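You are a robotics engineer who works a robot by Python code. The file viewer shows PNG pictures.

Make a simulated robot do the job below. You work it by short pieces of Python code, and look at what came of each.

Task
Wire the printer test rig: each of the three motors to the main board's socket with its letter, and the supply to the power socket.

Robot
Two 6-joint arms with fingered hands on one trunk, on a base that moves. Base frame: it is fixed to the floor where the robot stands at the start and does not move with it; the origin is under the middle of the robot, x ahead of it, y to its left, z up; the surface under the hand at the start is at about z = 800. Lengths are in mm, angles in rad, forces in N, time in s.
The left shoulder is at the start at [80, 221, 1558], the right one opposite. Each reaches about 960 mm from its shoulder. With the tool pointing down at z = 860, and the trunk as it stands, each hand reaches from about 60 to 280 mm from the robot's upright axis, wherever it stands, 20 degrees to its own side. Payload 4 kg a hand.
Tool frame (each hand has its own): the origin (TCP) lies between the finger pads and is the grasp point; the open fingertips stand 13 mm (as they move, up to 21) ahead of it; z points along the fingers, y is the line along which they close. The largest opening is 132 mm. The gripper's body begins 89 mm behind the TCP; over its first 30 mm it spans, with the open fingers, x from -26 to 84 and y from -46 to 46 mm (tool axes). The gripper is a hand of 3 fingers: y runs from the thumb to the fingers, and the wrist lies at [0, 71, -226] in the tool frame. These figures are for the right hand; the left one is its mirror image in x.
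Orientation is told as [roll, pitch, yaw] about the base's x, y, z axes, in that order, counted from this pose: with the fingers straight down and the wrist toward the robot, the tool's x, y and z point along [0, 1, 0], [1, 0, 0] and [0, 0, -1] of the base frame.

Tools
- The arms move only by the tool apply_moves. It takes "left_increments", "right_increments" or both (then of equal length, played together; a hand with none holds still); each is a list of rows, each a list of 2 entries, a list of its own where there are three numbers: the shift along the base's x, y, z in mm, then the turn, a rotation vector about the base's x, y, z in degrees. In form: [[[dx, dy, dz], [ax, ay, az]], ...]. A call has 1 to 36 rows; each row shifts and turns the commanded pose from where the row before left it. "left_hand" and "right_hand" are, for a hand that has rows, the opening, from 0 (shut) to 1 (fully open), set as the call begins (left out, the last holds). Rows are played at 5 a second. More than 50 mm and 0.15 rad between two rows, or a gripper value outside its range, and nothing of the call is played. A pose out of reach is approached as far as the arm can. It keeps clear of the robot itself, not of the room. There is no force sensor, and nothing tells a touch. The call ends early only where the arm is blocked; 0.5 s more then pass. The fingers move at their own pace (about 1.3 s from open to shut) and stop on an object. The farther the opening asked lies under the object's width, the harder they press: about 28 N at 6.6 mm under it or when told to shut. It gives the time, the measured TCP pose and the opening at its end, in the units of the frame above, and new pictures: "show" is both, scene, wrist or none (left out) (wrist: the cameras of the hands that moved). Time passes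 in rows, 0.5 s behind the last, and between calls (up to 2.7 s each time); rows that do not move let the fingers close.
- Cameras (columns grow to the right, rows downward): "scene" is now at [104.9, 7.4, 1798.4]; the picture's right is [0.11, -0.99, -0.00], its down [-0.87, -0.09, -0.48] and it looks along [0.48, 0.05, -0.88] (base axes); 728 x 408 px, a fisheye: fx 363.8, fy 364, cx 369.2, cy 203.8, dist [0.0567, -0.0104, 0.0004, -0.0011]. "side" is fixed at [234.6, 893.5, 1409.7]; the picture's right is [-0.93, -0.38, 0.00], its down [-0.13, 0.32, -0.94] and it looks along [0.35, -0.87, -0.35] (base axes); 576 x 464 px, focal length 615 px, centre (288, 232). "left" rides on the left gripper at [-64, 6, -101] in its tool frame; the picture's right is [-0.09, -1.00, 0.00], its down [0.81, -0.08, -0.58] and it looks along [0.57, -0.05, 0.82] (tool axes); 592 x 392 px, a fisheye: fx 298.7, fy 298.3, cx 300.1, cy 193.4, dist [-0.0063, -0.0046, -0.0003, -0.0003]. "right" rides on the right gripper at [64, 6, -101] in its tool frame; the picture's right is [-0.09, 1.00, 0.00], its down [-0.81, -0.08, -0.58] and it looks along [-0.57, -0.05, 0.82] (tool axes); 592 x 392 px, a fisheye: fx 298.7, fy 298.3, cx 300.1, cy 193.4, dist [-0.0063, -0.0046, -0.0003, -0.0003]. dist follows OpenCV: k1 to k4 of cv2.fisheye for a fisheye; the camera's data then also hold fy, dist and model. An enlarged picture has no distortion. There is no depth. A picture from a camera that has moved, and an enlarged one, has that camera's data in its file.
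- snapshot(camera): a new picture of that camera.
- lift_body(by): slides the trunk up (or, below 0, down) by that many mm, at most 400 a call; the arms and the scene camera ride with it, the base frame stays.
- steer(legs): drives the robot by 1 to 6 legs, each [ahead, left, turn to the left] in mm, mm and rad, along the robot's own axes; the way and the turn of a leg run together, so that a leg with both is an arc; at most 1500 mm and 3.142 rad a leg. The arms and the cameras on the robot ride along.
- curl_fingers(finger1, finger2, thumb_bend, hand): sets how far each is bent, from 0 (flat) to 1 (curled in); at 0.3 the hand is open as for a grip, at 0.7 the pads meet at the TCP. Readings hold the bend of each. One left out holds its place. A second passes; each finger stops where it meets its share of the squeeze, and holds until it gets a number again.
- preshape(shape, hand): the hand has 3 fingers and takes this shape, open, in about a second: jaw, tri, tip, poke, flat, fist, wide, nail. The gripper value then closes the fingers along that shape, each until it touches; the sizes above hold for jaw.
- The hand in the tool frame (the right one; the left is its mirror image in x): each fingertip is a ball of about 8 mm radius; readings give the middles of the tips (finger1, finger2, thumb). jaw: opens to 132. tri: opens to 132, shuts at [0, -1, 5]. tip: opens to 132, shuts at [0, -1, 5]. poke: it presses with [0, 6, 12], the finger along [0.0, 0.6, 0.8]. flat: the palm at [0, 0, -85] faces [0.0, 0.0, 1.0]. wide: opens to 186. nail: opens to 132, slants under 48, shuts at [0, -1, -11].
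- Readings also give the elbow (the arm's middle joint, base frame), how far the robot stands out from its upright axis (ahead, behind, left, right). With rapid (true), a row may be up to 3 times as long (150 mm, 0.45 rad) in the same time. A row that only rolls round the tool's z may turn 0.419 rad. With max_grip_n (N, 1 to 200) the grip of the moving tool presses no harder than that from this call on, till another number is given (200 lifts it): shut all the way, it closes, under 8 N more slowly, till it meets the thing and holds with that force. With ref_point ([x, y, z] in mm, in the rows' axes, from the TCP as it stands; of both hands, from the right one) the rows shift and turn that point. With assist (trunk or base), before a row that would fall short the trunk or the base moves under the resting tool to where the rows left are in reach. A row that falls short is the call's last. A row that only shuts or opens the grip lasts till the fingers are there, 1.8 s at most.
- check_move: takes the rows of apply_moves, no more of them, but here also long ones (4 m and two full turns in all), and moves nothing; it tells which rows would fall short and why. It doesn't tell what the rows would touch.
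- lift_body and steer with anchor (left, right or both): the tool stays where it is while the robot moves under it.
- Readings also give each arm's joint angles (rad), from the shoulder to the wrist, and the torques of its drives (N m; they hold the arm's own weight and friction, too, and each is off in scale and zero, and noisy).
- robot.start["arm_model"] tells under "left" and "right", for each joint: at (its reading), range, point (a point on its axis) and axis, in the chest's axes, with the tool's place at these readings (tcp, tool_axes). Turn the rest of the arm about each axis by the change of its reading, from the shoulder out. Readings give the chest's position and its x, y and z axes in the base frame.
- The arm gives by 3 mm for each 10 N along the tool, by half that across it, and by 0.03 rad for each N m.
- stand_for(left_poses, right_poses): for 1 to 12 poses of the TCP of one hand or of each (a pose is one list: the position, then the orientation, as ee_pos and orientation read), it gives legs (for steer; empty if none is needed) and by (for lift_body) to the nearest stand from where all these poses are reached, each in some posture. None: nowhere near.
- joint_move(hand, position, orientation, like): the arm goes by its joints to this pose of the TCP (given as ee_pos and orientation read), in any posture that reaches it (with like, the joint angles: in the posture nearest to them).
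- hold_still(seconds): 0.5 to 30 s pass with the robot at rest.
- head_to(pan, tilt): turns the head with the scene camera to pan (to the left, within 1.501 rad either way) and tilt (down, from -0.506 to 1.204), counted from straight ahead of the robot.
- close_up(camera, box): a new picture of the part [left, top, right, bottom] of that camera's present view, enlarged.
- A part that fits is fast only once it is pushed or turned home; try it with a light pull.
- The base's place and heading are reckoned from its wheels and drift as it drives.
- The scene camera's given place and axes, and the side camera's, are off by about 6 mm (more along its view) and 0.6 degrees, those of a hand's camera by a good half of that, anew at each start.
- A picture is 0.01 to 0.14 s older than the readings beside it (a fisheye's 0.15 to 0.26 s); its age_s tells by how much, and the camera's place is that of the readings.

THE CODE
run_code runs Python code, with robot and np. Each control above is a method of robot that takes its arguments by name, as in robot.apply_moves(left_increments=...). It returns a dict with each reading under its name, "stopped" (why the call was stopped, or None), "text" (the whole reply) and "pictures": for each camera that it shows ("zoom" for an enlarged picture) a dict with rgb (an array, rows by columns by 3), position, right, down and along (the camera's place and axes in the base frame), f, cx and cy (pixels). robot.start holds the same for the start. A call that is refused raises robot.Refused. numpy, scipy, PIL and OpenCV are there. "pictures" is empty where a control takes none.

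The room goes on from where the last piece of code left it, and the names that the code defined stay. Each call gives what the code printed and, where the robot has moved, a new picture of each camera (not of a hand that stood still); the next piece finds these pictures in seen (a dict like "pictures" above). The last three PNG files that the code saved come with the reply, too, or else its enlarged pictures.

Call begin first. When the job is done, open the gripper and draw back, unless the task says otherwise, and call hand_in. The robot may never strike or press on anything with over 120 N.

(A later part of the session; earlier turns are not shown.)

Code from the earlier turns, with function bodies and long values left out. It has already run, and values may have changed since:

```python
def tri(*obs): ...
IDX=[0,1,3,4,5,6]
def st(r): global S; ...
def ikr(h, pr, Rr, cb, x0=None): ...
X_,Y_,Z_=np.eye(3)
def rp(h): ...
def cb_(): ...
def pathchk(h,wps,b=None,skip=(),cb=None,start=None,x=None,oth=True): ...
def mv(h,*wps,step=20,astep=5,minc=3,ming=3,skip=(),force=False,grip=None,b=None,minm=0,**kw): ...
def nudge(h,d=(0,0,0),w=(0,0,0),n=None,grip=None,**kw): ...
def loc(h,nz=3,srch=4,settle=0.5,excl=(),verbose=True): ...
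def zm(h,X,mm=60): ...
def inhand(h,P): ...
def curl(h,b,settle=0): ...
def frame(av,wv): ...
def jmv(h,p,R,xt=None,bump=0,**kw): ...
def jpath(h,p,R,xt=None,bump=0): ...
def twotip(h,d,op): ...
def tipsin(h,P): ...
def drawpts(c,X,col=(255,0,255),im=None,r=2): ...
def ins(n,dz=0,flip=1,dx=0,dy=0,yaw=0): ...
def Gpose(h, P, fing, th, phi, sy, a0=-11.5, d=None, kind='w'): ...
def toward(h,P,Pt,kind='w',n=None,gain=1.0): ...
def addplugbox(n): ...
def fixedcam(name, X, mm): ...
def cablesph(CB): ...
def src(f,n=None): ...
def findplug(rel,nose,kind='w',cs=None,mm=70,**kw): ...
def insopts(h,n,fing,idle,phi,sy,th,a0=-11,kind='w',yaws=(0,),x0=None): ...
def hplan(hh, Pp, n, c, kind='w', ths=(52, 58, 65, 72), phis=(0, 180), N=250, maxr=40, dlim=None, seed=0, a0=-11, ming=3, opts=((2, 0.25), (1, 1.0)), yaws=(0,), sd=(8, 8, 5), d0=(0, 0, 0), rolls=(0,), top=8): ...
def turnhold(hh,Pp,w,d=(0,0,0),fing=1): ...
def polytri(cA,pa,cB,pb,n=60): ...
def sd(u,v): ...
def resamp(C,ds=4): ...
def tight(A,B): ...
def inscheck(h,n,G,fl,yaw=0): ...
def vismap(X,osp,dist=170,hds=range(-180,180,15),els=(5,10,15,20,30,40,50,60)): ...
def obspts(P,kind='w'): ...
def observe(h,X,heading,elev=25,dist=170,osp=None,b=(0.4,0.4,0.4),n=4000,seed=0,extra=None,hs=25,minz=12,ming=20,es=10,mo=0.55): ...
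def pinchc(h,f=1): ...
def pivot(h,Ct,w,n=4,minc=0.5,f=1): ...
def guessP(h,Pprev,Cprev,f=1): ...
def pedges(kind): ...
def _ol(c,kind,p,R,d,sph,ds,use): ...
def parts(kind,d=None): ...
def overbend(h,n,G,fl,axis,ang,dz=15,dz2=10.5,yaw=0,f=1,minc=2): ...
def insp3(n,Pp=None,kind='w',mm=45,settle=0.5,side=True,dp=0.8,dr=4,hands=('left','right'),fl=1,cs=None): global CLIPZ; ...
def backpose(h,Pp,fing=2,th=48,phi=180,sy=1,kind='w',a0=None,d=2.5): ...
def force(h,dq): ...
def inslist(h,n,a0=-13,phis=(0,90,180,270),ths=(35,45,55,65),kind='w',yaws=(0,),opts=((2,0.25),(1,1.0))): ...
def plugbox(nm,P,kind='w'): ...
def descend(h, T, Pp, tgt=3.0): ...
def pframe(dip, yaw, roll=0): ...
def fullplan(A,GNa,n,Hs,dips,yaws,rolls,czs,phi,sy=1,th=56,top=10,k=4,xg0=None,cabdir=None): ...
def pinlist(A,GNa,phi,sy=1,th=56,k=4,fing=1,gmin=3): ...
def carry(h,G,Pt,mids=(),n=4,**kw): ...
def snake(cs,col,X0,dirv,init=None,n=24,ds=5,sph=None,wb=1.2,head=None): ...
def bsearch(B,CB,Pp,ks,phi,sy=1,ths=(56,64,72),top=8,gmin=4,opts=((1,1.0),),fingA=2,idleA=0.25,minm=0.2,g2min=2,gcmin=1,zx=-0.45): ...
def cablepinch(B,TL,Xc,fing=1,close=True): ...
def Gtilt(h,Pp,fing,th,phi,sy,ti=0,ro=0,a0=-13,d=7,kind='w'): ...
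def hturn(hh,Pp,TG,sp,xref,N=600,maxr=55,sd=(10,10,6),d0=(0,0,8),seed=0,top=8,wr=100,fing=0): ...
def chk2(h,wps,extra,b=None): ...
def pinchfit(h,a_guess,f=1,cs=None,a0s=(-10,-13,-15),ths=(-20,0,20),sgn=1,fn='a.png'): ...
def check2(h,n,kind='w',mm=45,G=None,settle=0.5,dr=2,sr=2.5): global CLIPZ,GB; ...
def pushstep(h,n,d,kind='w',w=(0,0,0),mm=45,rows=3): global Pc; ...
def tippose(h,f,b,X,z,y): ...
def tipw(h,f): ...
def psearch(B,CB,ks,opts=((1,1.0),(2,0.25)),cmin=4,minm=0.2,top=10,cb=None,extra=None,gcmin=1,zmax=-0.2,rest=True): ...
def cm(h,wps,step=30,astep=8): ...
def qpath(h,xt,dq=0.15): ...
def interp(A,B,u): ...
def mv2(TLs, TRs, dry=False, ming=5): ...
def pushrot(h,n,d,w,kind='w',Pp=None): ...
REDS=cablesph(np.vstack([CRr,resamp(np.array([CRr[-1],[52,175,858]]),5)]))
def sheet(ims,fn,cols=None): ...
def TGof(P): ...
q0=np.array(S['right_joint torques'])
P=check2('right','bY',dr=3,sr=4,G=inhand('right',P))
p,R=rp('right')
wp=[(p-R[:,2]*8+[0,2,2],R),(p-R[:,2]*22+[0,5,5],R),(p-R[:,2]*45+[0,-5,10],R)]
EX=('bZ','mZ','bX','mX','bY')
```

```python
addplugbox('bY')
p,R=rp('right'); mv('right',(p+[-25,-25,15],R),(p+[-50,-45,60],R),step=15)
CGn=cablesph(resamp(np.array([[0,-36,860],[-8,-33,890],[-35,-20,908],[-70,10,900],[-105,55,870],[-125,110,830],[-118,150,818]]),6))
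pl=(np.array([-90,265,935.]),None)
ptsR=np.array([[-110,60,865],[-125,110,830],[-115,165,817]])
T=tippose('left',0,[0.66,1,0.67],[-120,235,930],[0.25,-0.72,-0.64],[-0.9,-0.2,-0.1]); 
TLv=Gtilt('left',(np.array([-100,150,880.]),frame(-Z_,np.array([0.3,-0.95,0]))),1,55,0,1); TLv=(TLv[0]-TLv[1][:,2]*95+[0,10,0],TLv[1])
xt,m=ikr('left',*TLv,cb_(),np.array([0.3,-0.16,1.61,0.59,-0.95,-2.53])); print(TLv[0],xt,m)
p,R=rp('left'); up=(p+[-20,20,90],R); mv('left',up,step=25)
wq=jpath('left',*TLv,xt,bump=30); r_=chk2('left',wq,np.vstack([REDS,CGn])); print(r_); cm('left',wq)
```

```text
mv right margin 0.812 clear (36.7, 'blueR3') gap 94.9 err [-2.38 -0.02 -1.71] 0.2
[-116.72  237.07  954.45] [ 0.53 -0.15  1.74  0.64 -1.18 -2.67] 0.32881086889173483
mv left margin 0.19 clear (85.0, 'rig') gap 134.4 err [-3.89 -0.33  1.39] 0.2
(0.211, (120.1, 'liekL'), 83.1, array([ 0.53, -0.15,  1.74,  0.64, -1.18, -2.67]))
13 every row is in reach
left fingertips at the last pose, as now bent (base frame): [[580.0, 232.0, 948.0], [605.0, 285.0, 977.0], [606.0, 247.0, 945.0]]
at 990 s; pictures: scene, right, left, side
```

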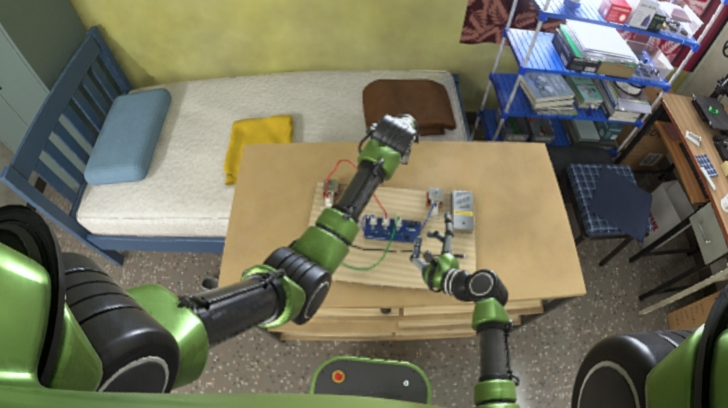

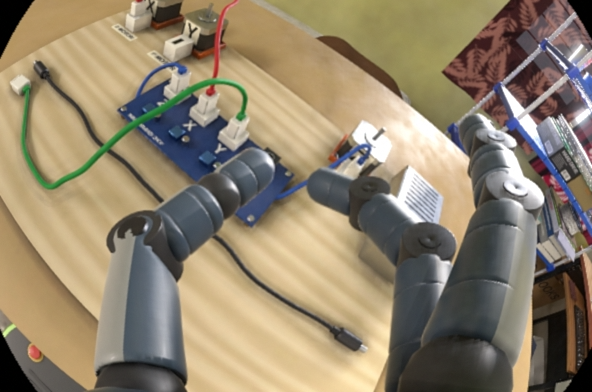

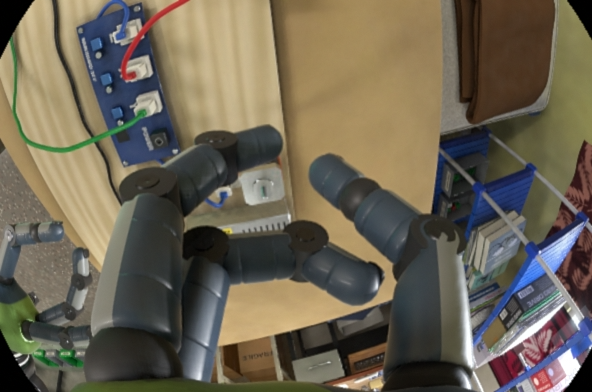

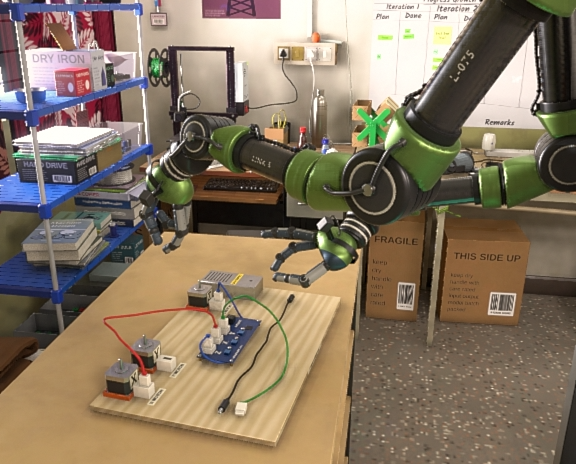

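```python
loc('right',excl=EX); Xv=np.array([-90,70,850.]); cside=fixedcam('side',Xv,300)
mv('left',*wq,step=30,astep=7); loc('left',excl=EX)
cs=[zm('left',Xv,260),zm('right',Xv,300),cside,fixedcam('scene',Xv,300)]
sheet([c_['rgb'][:592,:592] for c_ in cs],'a.png',2)
```

```text
loc right [-87.4  -99.2  935.82] off [ 1.81  1.72 -0.15] sd [0.22 0.14 0.2 ] vs read [ 2.97  0.51 -0.37] n 12 res 0.49
side off [2.02 2.84 0.  ] 12 [0.4  0.34 0.  ]
mv left margin 0.21 clear (120.1, 'liekL') gap 150.7 err [ 1.16  0.37 -0.76] 0.5
loc left [-113.74  238.48  954.56] off [0.78 1.36 1.06] sd [0.14 0.17 0.12] vs read [2.45 0.36 0.97] n 18 res 0.39
scene off [ 9.05 -3.31  0.  ] 11 [1.19 0.42 0.  ]
at 995 s; pictures: scene, left, side, a.png
```

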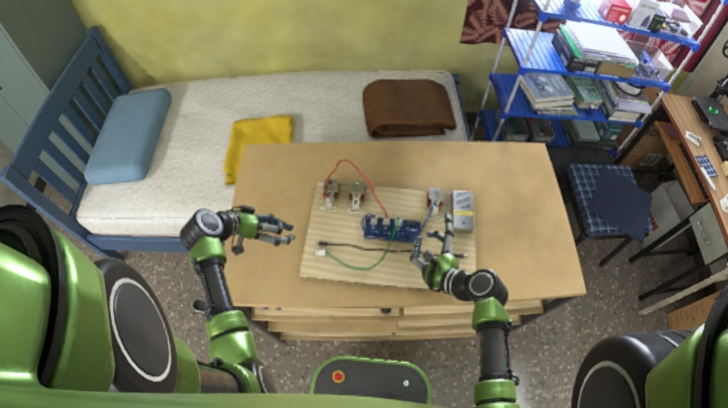

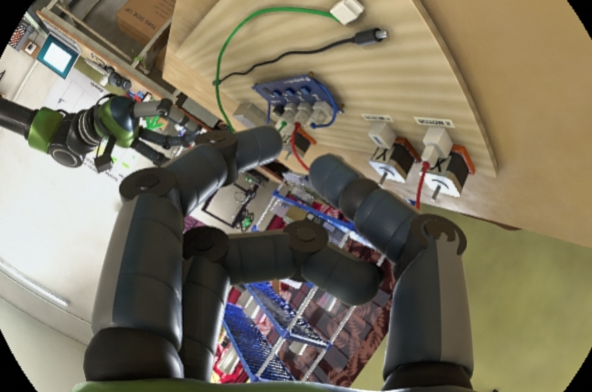

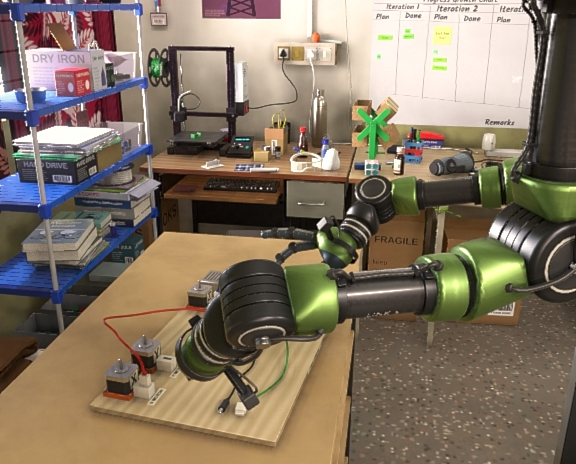

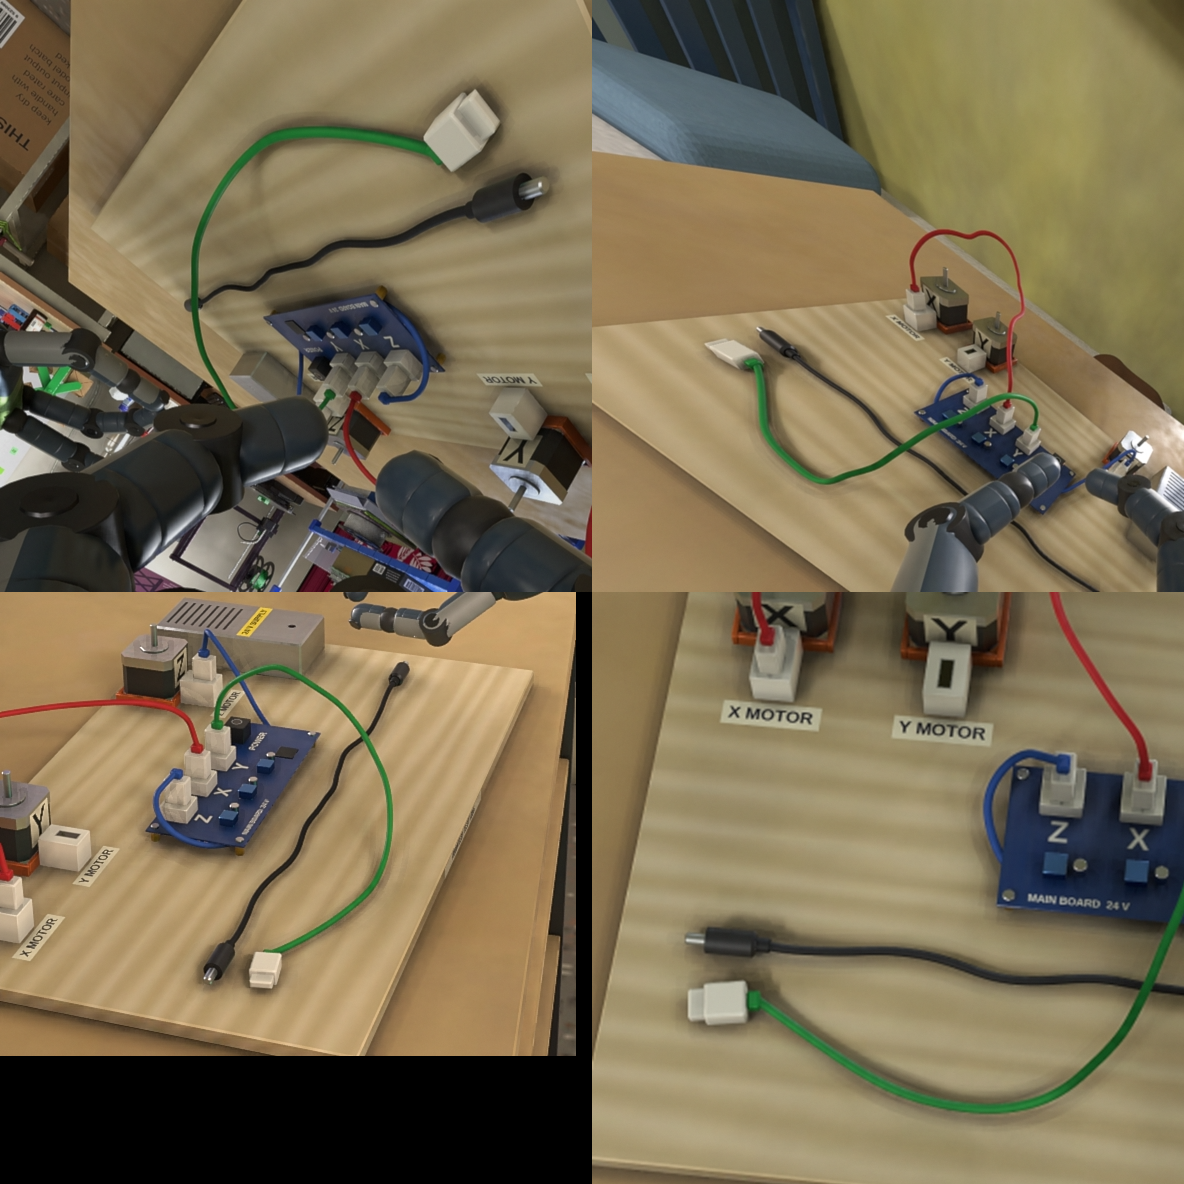

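```python
import datetime
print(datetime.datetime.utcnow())
st()
for f in (snake,psearch,cablepinch):
    src(f)
    print('-----')
```

```text
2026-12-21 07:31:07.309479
Traceback (most recent call last):
  File "code341", line 3, in <module>
    st()
    ~~^^
TypeError: st() missing 1 required positional argument: 'r'
at 995 s; pictures: none, as the robot has not moved
```

```python
for f in (st,rp,snake,psearch,cablepinch,twotip):
    src(f)
    print('-----')
```

```text
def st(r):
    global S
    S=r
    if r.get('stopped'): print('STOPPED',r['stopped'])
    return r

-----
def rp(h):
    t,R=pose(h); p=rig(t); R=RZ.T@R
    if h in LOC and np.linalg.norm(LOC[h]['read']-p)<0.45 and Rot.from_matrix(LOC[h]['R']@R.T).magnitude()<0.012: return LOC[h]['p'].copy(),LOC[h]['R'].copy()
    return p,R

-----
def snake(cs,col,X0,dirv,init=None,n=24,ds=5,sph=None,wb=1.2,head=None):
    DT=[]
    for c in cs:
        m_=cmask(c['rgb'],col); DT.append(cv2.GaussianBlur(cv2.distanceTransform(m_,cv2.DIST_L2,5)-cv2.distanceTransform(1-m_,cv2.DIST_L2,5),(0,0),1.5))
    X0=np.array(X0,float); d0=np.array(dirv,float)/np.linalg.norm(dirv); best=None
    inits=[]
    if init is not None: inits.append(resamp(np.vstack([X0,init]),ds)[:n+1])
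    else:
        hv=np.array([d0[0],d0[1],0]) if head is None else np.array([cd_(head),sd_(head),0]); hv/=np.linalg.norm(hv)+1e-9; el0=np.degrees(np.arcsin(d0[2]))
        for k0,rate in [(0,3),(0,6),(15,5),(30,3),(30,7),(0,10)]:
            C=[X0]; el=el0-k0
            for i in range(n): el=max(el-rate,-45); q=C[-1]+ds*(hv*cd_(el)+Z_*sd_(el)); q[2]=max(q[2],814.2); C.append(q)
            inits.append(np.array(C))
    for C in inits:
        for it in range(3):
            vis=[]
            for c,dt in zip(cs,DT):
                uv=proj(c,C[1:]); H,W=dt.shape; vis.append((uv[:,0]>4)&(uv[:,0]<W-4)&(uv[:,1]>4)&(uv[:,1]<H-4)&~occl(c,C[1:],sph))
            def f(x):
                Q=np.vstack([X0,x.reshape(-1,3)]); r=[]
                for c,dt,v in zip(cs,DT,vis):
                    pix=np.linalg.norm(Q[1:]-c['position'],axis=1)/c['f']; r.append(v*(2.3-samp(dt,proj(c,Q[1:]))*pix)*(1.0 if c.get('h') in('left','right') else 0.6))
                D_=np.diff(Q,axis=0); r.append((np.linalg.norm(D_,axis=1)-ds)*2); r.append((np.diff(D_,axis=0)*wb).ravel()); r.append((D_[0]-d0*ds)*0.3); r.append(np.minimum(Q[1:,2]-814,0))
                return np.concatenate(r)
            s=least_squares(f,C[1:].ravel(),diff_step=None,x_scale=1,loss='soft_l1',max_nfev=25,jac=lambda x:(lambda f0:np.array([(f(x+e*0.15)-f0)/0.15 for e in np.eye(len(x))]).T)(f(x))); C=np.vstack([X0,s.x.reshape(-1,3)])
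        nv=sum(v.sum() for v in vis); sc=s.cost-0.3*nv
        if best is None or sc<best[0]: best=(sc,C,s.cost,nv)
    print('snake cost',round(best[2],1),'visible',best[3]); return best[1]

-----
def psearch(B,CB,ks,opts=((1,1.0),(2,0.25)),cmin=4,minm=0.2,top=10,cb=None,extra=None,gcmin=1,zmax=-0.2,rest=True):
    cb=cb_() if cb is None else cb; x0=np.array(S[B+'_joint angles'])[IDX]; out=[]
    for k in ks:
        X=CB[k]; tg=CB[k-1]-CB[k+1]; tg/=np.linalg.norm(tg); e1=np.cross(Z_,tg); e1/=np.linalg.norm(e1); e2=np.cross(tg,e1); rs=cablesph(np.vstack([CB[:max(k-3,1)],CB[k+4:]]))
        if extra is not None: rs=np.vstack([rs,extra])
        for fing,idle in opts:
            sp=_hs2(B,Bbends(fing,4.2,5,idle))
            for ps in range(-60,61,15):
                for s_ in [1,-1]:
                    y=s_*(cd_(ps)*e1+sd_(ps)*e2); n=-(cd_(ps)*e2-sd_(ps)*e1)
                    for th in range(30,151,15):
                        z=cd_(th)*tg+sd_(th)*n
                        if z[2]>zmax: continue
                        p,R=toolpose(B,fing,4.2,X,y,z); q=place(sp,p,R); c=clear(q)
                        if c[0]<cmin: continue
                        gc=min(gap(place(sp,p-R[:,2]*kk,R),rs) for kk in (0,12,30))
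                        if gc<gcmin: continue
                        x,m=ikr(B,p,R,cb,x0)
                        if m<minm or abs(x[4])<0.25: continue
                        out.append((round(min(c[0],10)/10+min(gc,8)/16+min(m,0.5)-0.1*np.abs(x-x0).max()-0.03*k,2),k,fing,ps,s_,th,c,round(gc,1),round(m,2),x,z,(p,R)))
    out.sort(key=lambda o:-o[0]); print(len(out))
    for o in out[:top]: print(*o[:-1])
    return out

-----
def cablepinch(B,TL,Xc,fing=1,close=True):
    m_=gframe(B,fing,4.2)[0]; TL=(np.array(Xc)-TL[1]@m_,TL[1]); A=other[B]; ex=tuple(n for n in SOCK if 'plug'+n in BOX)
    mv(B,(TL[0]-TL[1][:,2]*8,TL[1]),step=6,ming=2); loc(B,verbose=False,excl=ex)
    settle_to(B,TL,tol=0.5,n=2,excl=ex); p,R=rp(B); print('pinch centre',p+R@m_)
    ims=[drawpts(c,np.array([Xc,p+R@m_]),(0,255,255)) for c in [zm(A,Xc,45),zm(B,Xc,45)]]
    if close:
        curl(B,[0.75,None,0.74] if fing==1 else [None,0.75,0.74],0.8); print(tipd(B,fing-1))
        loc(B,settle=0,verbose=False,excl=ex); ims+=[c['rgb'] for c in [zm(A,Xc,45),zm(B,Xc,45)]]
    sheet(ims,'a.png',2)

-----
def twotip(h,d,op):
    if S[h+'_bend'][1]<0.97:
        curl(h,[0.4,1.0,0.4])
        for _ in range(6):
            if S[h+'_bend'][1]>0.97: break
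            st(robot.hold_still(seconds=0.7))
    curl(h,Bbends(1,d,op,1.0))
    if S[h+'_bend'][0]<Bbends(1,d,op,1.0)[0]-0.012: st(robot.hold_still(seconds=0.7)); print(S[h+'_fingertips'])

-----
at 995 s; pictures: none, as the robot has not moved
```

```python
sheet([c['rgb'] for c in cs],'a.png',2)
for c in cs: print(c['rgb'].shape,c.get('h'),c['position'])
src(tri); src(sheet); src(zm)
```

```text
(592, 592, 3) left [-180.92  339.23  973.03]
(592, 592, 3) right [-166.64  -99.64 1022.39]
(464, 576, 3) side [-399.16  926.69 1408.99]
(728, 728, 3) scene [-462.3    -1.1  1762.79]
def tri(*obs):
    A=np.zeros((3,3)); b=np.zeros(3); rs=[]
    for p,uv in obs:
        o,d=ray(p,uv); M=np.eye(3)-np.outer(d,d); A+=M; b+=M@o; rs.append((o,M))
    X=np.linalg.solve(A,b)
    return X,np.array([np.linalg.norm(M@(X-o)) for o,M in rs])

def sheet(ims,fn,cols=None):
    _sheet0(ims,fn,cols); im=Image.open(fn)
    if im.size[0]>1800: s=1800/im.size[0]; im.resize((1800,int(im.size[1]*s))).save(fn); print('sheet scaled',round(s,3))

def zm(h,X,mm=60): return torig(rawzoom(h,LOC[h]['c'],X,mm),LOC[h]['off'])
at 995 s; pictures: a.png
```

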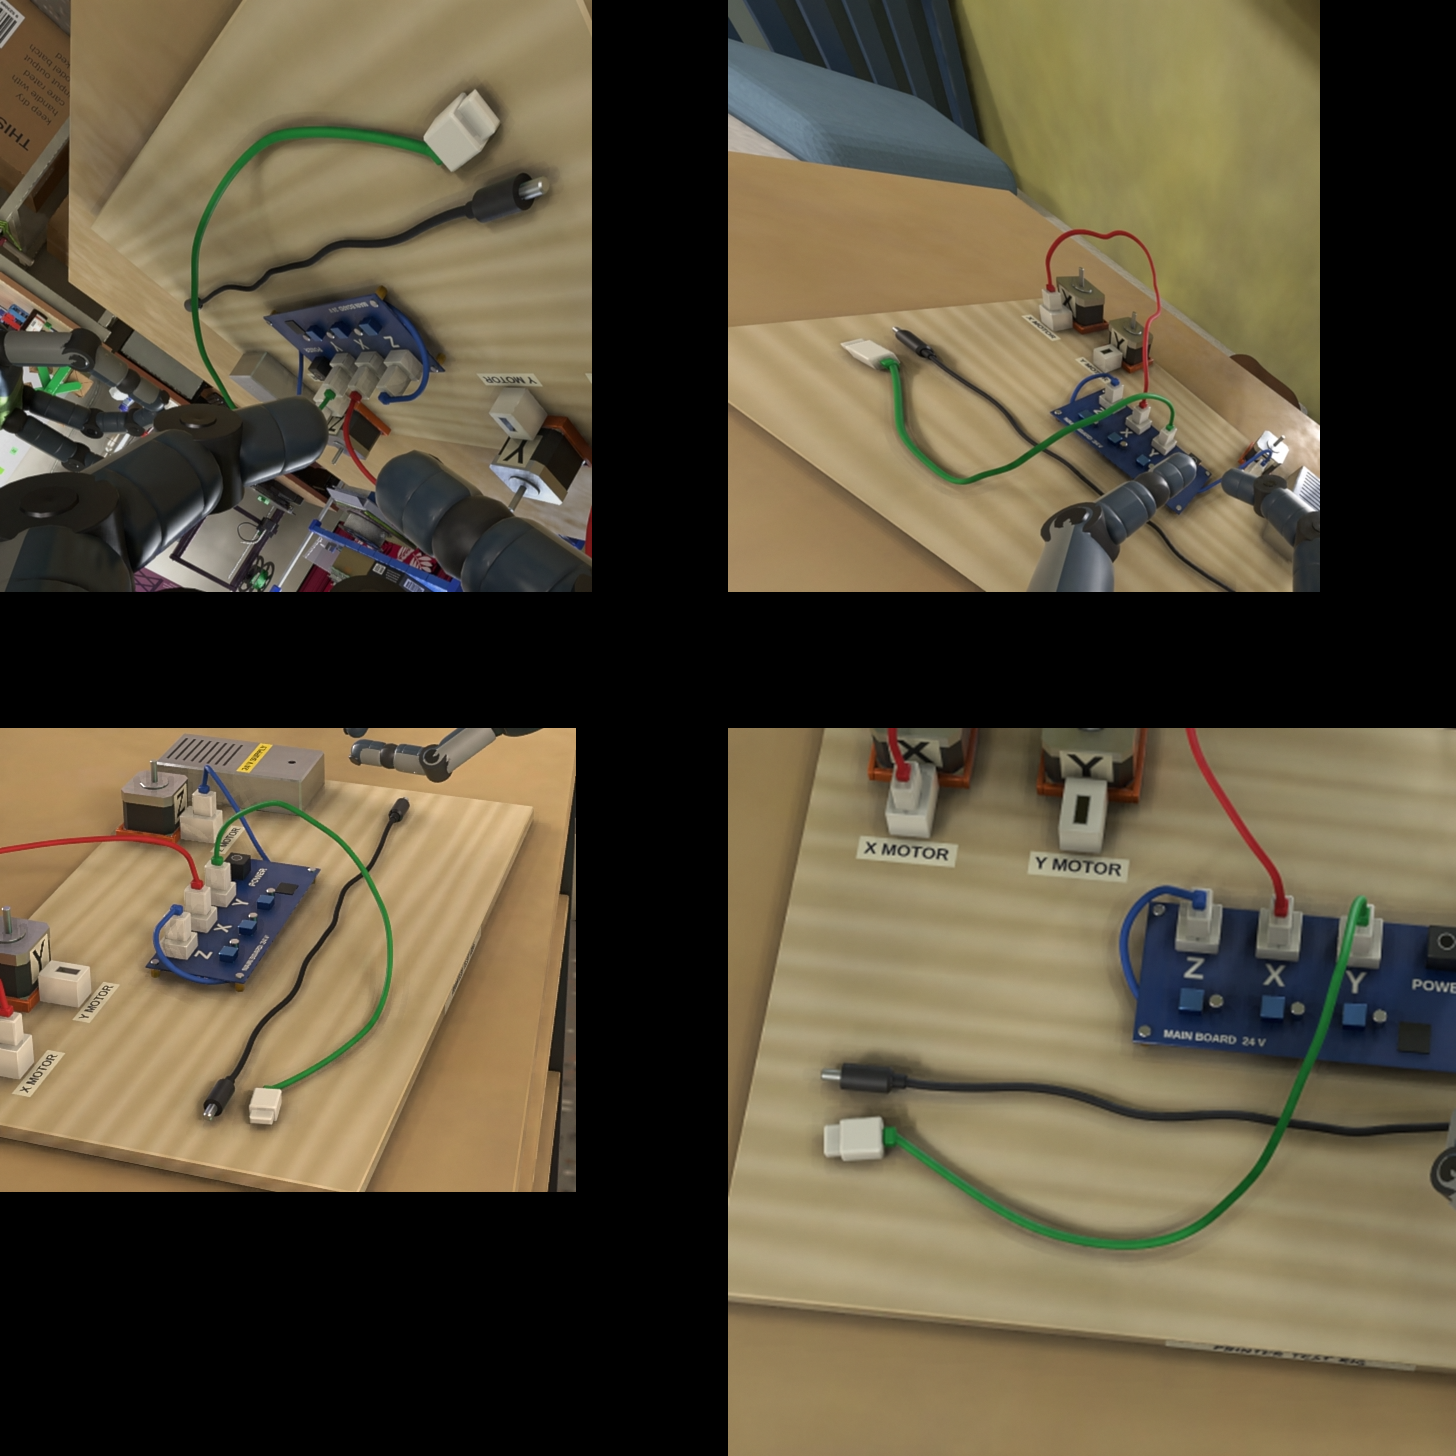

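```python
X0,e=tri((cs[1],(163,362)),(cs[3],(165,408)),(cs[2],(272,358)),(cs[0],(435,155))); print(X0,e)
init=np.array([[-125,130,816],[-140,100,815],[-150,70,820],[-148,45,840],[-125,25,872],[-90,10,895],[-50,-10,908],[-20,-28,903],[-3,-35,880],[0,-36,858]],float)
CG=snake(cs,'g',X0,(-0.5,-0.85,0),init,n=70)
print(np.round(CG[::3]).tolist(), len(CG))
sheet([drawpts(c,CG,(255,0,255)) for c in cs],'a.png',2)
```

```text
[-109.07  157.07  818.42] [1.08 0.82 0.31 0.61]
snake cost 375.3 visible 280
[[-109.0, 157.0, 818.0], [-116.0, 144.0, 814.0], [-124.0, 130.0, 814.0], [-132.0, 117.0, 814.0], [-138.0, 103.0, 816.0], [-143.0, 89.0, 816.0], [-146.0, 74.0, 815.0], [-147.0, 60.0, 819.0], [-148.0, 46.0, 826.0], [-147.0, 33.0, 834.0], [-144.0, 21.0, 843.0], [-138.0, 12.0, 855.0], [-130.0, 3.0, 864.0], [-121.0, -4.0, 874.0], [-111.0, -9.0, 885.0], [-99.0, -13.0, 893.0], [-86.0, -18.0, 899.0], [-73.0, -22.0, 904.0], [-60.0, -24.0, 908.0], [-45.0, -28.0, 906.0], [-22.0, -31.0, 893.0], [-8.0, -33.0, 878.0], [-2.0, -33.0, 865.0], [-0.0, -34.0, 853.0]] 71
at 995 s; pictures: a.png
```

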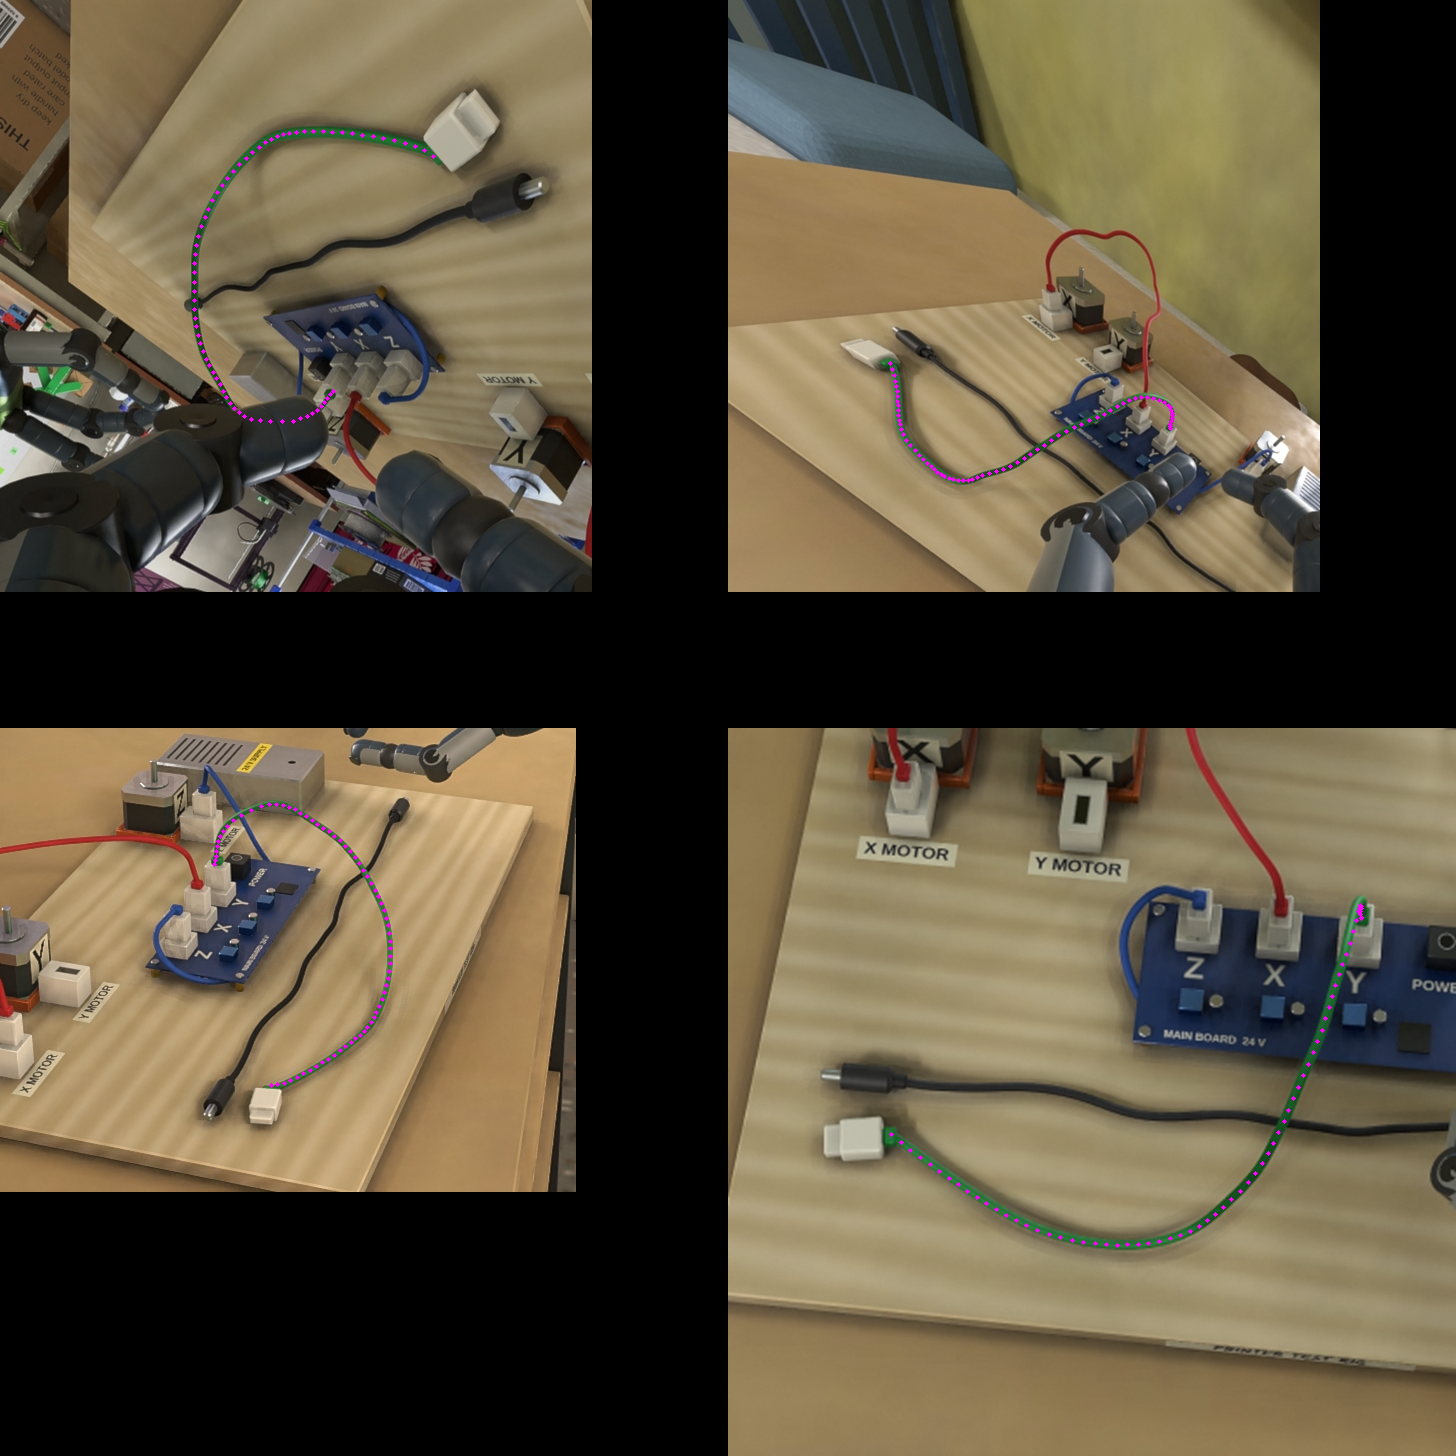

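```python
for k in range(16,32): print(k,np.round(CG[k],1))
out=psearch('right',CG,ks=[20,22,23,24,25,26,27,28],opts=((1,1.0),),cmin=3,top=25)
print(np.round(np.array(S['right_joint angles'])[IDX],2))
```

```text
16 [-144.5   84.2  815.5]
17 [-145.3   79.2  815.3]
18 [-146.    74.2  815.4]
19 [-146.5   69.2  816. ]
20 [-147.    64.3  817.1]
21 [-147.4   59.5  818.8]
22 [-147.8   54.9  820.9]
23 [-148.    50.3  823.2]
24 [-148.2   45.8  825.7]
25 [-148.1   41.4  828.4]
26 [-147.7   37.   831.1]
27 [-147.1   32.7  833.8]
28 [-146.2   28.5  836.8]
29 [-145.1   24.5  839.9]
30 [-143.8   21.   843.4]
31 [-142.3   17.7  847.2]
50
0.61 28 1 15 1 45 (10.0, 'rig') 2.0 0.67 [-0.64  0.2   1.22 -0.4  -1.34 -1.85] [-0.22  0.12 -0.97]
0.51 27 1 0 1 75 (10.7, 'rig') 1.1 0.56 [-0.91  0.31  0.95  2.25  1.45  1.5 ] [ 0.05 -0.31 -0.95]
0.49 28 1 -15 -1 60 (10.0, 'rig') 1.5 0.33 [-0.59  0.12  1.33  0.35 -1.68  0.83] [ 0.24 -0.03 -0.97]
0.48 28 1 0 1 75 (13.6, 'rig') 1.1 0.58 [-0.92  0.3   0.96  2.21  1.43  1.45] [ 0.08 -0.35 -0.93]
0.46 27 1 0 1 60 (10.8, 'rig') 1.3 0.43 [-0.81  0.17  1.23  2.43  1.32  1.42] [ 0.01 -0.06 -1.  ]
0.46 27 1 15 -1 75 (9.6, 'rig') 2.6 0.28 [-0.59  0.54  0.63  0.46 -1.73  1.25] [-0.19 -0.34 -0.92]
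0.46 28 1 0 1 60 (13.9, 'rig') 1.3 0.46 [-0.82  0.16  1.23  2.4   1.31  1.37] [ 0.02 -0.1  -0.99]
0.45 28 1 15 -1 75 (12.8, 'rig') 2.7 0.25 [-0.61  0.55  0.61  0.4  -1.76  1.23] [-0.16 -0.39 -0.91]
0.42 28 1 -15 -1 105 (9.8, 'rig') 1.1 0.36 [-0.94  0.46  0.66 -0.17 -1.6   1.5 ] [ 0.42 -0.68 -0.6 ]
0.42 28 1 0 -1 90 (12.0, 'rig') 1.8 0.29 [-0.77  0.47  0.74  0.12 -1.72  1.33] [ 0.14 -0.57 -0.81]
0.41 28 1 -15 -1 75 (9.4, 'rig') 1.3 0.34 [-0.73  0.17  1.25  0.16 -1.67  1.06] [ 0.32 -0.27 -0.91]
0.4 27 1 0 -1 75 (9.4, 'rig') 2.0 0.27 [-0.65  0.33  1.02  0.34 -1.73  1.19] [ 0.05 -0.31 -0.95]
0.4 28 1 0 -1 75 (12.2, 'rig') 1.9 0.24 [-0.67  0.33  1.02  0.28 -1.77  1.16] [ 0.08 -0.35 -0.93]
0.38 27 1 0 -1 90 (9.1, 'rig') 1.8 0.31 [-0.76  0.47  0.74  0.17 -1.69  1.35] [ 0.1  -0.54 -0.83]
0.38 28 1 -15 -1 90 (9.3, 'rig') 1.2 0.35 [-0.85  0.27  1.06 -0.02 -1.66  1.28] [ 0.39 -0.49 -0.78]
0.37 28 1 -30 -1 60 (7.4, 'rig') 1.0 0.48 [-0.62 -0.    1.45  0.26 -1.53  0.67] [ 0.43  0.07 -0.9 ]
0.36 28 1 0 -1 60 (13.1, 'rig') 1.1 0.23 [-0.55  0.25  1.13  0.46 -1.77  0.98] [ 0.02 -0.1  -0.99]
0.36 28 1 15 1 60 (10.8, 'rig') 2.0 0.33 [-0.76  0.32  1.01  2.54  1.44  1.34] [-0.2  -0.14 -0.97]
0.34 26 1 0 1 75 (8.0, 'rig') 1.1 0.55 [-0.9   0.34  0.91  2.27  1.46  1.55] [ 0.03 -0.29 -0.96]
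0.34 28 1 15 1 75 (12.1, 'rig') 1.8 0.32 [-0.85  0.51  0.62  2.36  1.48  1.43] [-0.16 -0.39 -0.91]
0.33 26 1 0 1 45 (6.9, 'rig') 1.4 0.85 [-0.69  0.07  1.37 -0.48 -1.16 -1.73] [-0.03  0.22 -0.97]
0.32 28 1 30 1 60 (8.4, 'rig') 2.8 0.31 [-0.69  0.55  0.61 -0.49 -1.48 -1.77] [-0.41 -0.14 -0.9 ]
0.28 27 1 -15 -1 60 (7.1, 'rig') 1.6 0.37 [-0.58  0.11  1.32  0.41 -1.64  0.87] [ 0.23 -0.   -0.97]
0.26 26 1 0 1 60 (7.9, 'rig') 1.2 0.41 [-0.81  0.18  1.21  2.45  1.33  1.48] [ 0.   -0.03 -1.  ]
0.24 27 1 15 1 75 (8.8, 'rig') 1.7 0.32 [-0.83  0.52  0.62  2.4   1.48  1.47] [-0.19 -0.34 -0.92]
[-0.01 -0.35  1.72  0.94 -1.06 -0.06]
at 995 s; pictures: none, as the robot has not moved
```

```python
for f in (mv,jmv,jpath,qpath,cm,chk2,mv2):
    src(f)
    print('-----')
```

```text
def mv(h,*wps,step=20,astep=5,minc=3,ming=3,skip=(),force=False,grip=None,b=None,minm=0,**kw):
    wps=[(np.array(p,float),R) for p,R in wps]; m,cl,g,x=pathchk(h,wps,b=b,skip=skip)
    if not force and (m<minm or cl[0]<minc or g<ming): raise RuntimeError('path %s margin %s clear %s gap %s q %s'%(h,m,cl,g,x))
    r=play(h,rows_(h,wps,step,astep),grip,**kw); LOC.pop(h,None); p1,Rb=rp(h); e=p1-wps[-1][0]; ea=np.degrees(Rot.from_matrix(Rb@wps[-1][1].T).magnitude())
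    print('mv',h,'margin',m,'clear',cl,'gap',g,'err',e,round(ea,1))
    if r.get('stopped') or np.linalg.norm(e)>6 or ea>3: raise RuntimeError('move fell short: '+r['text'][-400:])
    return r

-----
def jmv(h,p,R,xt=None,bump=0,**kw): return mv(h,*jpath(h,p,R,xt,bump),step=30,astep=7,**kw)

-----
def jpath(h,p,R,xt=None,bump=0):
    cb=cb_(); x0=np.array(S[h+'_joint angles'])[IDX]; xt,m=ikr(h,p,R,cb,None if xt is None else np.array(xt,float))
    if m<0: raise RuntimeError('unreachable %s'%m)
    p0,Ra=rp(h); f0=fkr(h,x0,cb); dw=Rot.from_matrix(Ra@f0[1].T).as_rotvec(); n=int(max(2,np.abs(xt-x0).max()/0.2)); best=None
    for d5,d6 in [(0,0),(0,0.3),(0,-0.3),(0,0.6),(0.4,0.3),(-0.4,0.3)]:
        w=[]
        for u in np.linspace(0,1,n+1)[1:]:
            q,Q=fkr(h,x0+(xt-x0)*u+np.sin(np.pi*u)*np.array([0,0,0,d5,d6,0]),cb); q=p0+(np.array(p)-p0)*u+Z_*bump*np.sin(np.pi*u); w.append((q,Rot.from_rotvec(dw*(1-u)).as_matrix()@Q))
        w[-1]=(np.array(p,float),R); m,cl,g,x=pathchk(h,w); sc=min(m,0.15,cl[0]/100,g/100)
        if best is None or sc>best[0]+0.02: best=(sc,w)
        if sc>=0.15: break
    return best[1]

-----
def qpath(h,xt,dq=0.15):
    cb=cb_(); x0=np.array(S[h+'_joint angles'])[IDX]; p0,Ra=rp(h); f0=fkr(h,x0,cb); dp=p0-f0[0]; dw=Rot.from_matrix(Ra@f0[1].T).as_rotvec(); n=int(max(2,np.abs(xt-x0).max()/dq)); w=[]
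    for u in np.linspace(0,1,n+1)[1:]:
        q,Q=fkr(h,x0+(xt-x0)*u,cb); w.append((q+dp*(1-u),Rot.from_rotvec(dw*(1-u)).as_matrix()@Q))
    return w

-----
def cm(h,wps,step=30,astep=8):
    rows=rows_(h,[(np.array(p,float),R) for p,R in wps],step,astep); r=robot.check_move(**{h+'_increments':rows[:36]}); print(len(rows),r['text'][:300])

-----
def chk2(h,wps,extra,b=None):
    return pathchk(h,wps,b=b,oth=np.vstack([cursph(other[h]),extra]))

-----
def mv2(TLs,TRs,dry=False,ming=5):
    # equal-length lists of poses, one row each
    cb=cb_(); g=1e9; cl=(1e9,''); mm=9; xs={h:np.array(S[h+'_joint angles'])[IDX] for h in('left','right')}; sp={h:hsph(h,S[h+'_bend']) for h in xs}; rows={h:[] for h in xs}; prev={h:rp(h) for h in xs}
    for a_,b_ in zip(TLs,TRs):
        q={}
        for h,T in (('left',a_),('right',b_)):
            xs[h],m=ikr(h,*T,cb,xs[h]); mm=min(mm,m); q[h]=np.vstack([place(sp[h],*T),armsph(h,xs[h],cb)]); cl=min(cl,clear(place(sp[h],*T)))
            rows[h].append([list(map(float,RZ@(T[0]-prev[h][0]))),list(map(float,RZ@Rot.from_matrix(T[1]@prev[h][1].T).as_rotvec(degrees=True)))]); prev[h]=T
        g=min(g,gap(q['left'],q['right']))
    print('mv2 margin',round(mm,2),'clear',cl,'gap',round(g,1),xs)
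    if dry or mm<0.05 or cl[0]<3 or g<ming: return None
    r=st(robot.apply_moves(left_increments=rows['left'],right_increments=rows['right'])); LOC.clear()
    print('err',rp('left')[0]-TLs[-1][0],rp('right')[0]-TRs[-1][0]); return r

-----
at 995 s; pictures: none, as the robot has not moved
```

```python
for f in (Gtilt,Gpose,ins,inslist,toward,check2,pushstep,pinchfit,observe):
    src(f)
    print('-----')
```

```text
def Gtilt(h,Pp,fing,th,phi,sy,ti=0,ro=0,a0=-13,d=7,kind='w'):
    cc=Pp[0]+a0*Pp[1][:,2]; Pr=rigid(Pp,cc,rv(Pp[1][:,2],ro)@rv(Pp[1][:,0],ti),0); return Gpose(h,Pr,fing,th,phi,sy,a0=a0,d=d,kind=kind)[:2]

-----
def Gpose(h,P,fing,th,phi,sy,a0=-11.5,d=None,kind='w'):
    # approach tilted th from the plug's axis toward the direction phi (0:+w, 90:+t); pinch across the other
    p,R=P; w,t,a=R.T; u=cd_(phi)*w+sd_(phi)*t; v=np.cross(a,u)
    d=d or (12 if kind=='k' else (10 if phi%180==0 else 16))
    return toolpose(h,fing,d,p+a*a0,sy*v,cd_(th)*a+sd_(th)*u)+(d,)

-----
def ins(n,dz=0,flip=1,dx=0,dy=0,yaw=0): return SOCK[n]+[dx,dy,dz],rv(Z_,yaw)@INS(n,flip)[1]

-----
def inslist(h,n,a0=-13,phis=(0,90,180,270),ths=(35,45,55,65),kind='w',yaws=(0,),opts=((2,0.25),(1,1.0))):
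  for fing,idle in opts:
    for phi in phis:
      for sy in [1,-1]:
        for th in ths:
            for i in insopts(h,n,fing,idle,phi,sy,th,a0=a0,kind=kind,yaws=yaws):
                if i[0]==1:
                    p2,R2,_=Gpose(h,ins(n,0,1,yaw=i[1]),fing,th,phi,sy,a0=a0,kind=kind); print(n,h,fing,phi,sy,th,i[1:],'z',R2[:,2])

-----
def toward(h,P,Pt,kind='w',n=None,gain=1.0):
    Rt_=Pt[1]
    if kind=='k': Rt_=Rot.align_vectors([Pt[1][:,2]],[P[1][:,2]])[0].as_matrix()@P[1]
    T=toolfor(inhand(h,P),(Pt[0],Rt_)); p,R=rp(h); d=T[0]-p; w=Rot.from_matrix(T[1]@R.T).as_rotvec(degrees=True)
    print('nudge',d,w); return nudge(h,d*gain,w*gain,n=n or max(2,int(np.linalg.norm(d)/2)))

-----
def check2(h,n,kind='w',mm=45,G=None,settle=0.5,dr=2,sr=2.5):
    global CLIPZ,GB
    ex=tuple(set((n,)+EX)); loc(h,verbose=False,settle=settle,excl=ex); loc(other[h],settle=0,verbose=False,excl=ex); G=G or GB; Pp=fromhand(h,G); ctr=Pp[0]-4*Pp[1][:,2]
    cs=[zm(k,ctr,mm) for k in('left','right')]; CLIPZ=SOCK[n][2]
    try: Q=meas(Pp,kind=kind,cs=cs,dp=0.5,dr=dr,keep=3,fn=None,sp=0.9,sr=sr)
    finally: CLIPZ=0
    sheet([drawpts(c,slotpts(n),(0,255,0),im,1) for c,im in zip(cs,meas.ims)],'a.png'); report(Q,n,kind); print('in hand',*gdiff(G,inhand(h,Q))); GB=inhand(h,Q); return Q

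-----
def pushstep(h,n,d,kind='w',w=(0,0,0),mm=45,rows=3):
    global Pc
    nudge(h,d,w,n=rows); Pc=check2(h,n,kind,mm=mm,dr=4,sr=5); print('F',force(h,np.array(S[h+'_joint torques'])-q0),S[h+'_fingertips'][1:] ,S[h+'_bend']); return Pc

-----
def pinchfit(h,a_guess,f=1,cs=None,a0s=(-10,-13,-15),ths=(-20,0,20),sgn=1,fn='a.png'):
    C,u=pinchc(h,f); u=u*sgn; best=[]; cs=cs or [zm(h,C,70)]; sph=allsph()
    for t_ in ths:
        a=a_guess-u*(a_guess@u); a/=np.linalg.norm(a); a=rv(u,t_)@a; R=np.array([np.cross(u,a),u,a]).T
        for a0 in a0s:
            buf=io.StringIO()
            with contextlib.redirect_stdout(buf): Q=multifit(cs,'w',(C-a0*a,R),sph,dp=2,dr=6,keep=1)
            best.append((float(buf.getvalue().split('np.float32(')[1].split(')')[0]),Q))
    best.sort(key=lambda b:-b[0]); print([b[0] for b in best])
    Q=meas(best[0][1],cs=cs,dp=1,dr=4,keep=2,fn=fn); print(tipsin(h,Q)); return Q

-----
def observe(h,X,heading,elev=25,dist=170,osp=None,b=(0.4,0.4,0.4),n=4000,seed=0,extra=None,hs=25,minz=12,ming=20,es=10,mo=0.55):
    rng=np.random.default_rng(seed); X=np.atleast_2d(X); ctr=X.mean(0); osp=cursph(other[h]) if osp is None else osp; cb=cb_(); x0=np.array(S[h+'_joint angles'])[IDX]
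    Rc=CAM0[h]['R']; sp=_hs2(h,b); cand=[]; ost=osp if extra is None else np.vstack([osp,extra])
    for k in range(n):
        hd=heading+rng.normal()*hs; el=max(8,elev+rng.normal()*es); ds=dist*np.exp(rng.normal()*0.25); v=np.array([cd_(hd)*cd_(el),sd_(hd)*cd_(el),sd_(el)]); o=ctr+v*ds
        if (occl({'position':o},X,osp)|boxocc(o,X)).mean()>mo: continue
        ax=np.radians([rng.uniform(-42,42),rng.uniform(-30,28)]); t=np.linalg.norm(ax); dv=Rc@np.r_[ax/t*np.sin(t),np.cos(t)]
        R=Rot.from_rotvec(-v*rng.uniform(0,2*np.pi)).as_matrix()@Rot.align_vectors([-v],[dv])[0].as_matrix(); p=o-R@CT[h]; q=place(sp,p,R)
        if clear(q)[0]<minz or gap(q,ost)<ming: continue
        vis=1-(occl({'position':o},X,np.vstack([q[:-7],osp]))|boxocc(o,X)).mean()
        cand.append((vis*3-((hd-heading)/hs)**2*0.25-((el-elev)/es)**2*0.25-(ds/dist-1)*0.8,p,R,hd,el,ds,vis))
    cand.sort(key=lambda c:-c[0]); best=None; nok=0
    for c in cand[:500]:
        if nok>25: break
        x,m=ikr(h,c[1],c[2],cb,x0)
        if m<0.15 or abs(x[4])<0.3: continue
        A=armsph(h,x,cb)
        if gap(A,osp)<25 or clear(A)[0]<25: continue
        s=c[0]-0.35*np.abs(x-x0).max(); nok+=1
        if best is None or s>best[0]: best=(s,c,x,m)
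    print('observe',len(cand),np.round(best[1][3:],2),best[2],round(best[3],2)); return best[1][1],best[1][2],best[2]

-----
at 995 s; pictures: none, as the robot has not moved
```

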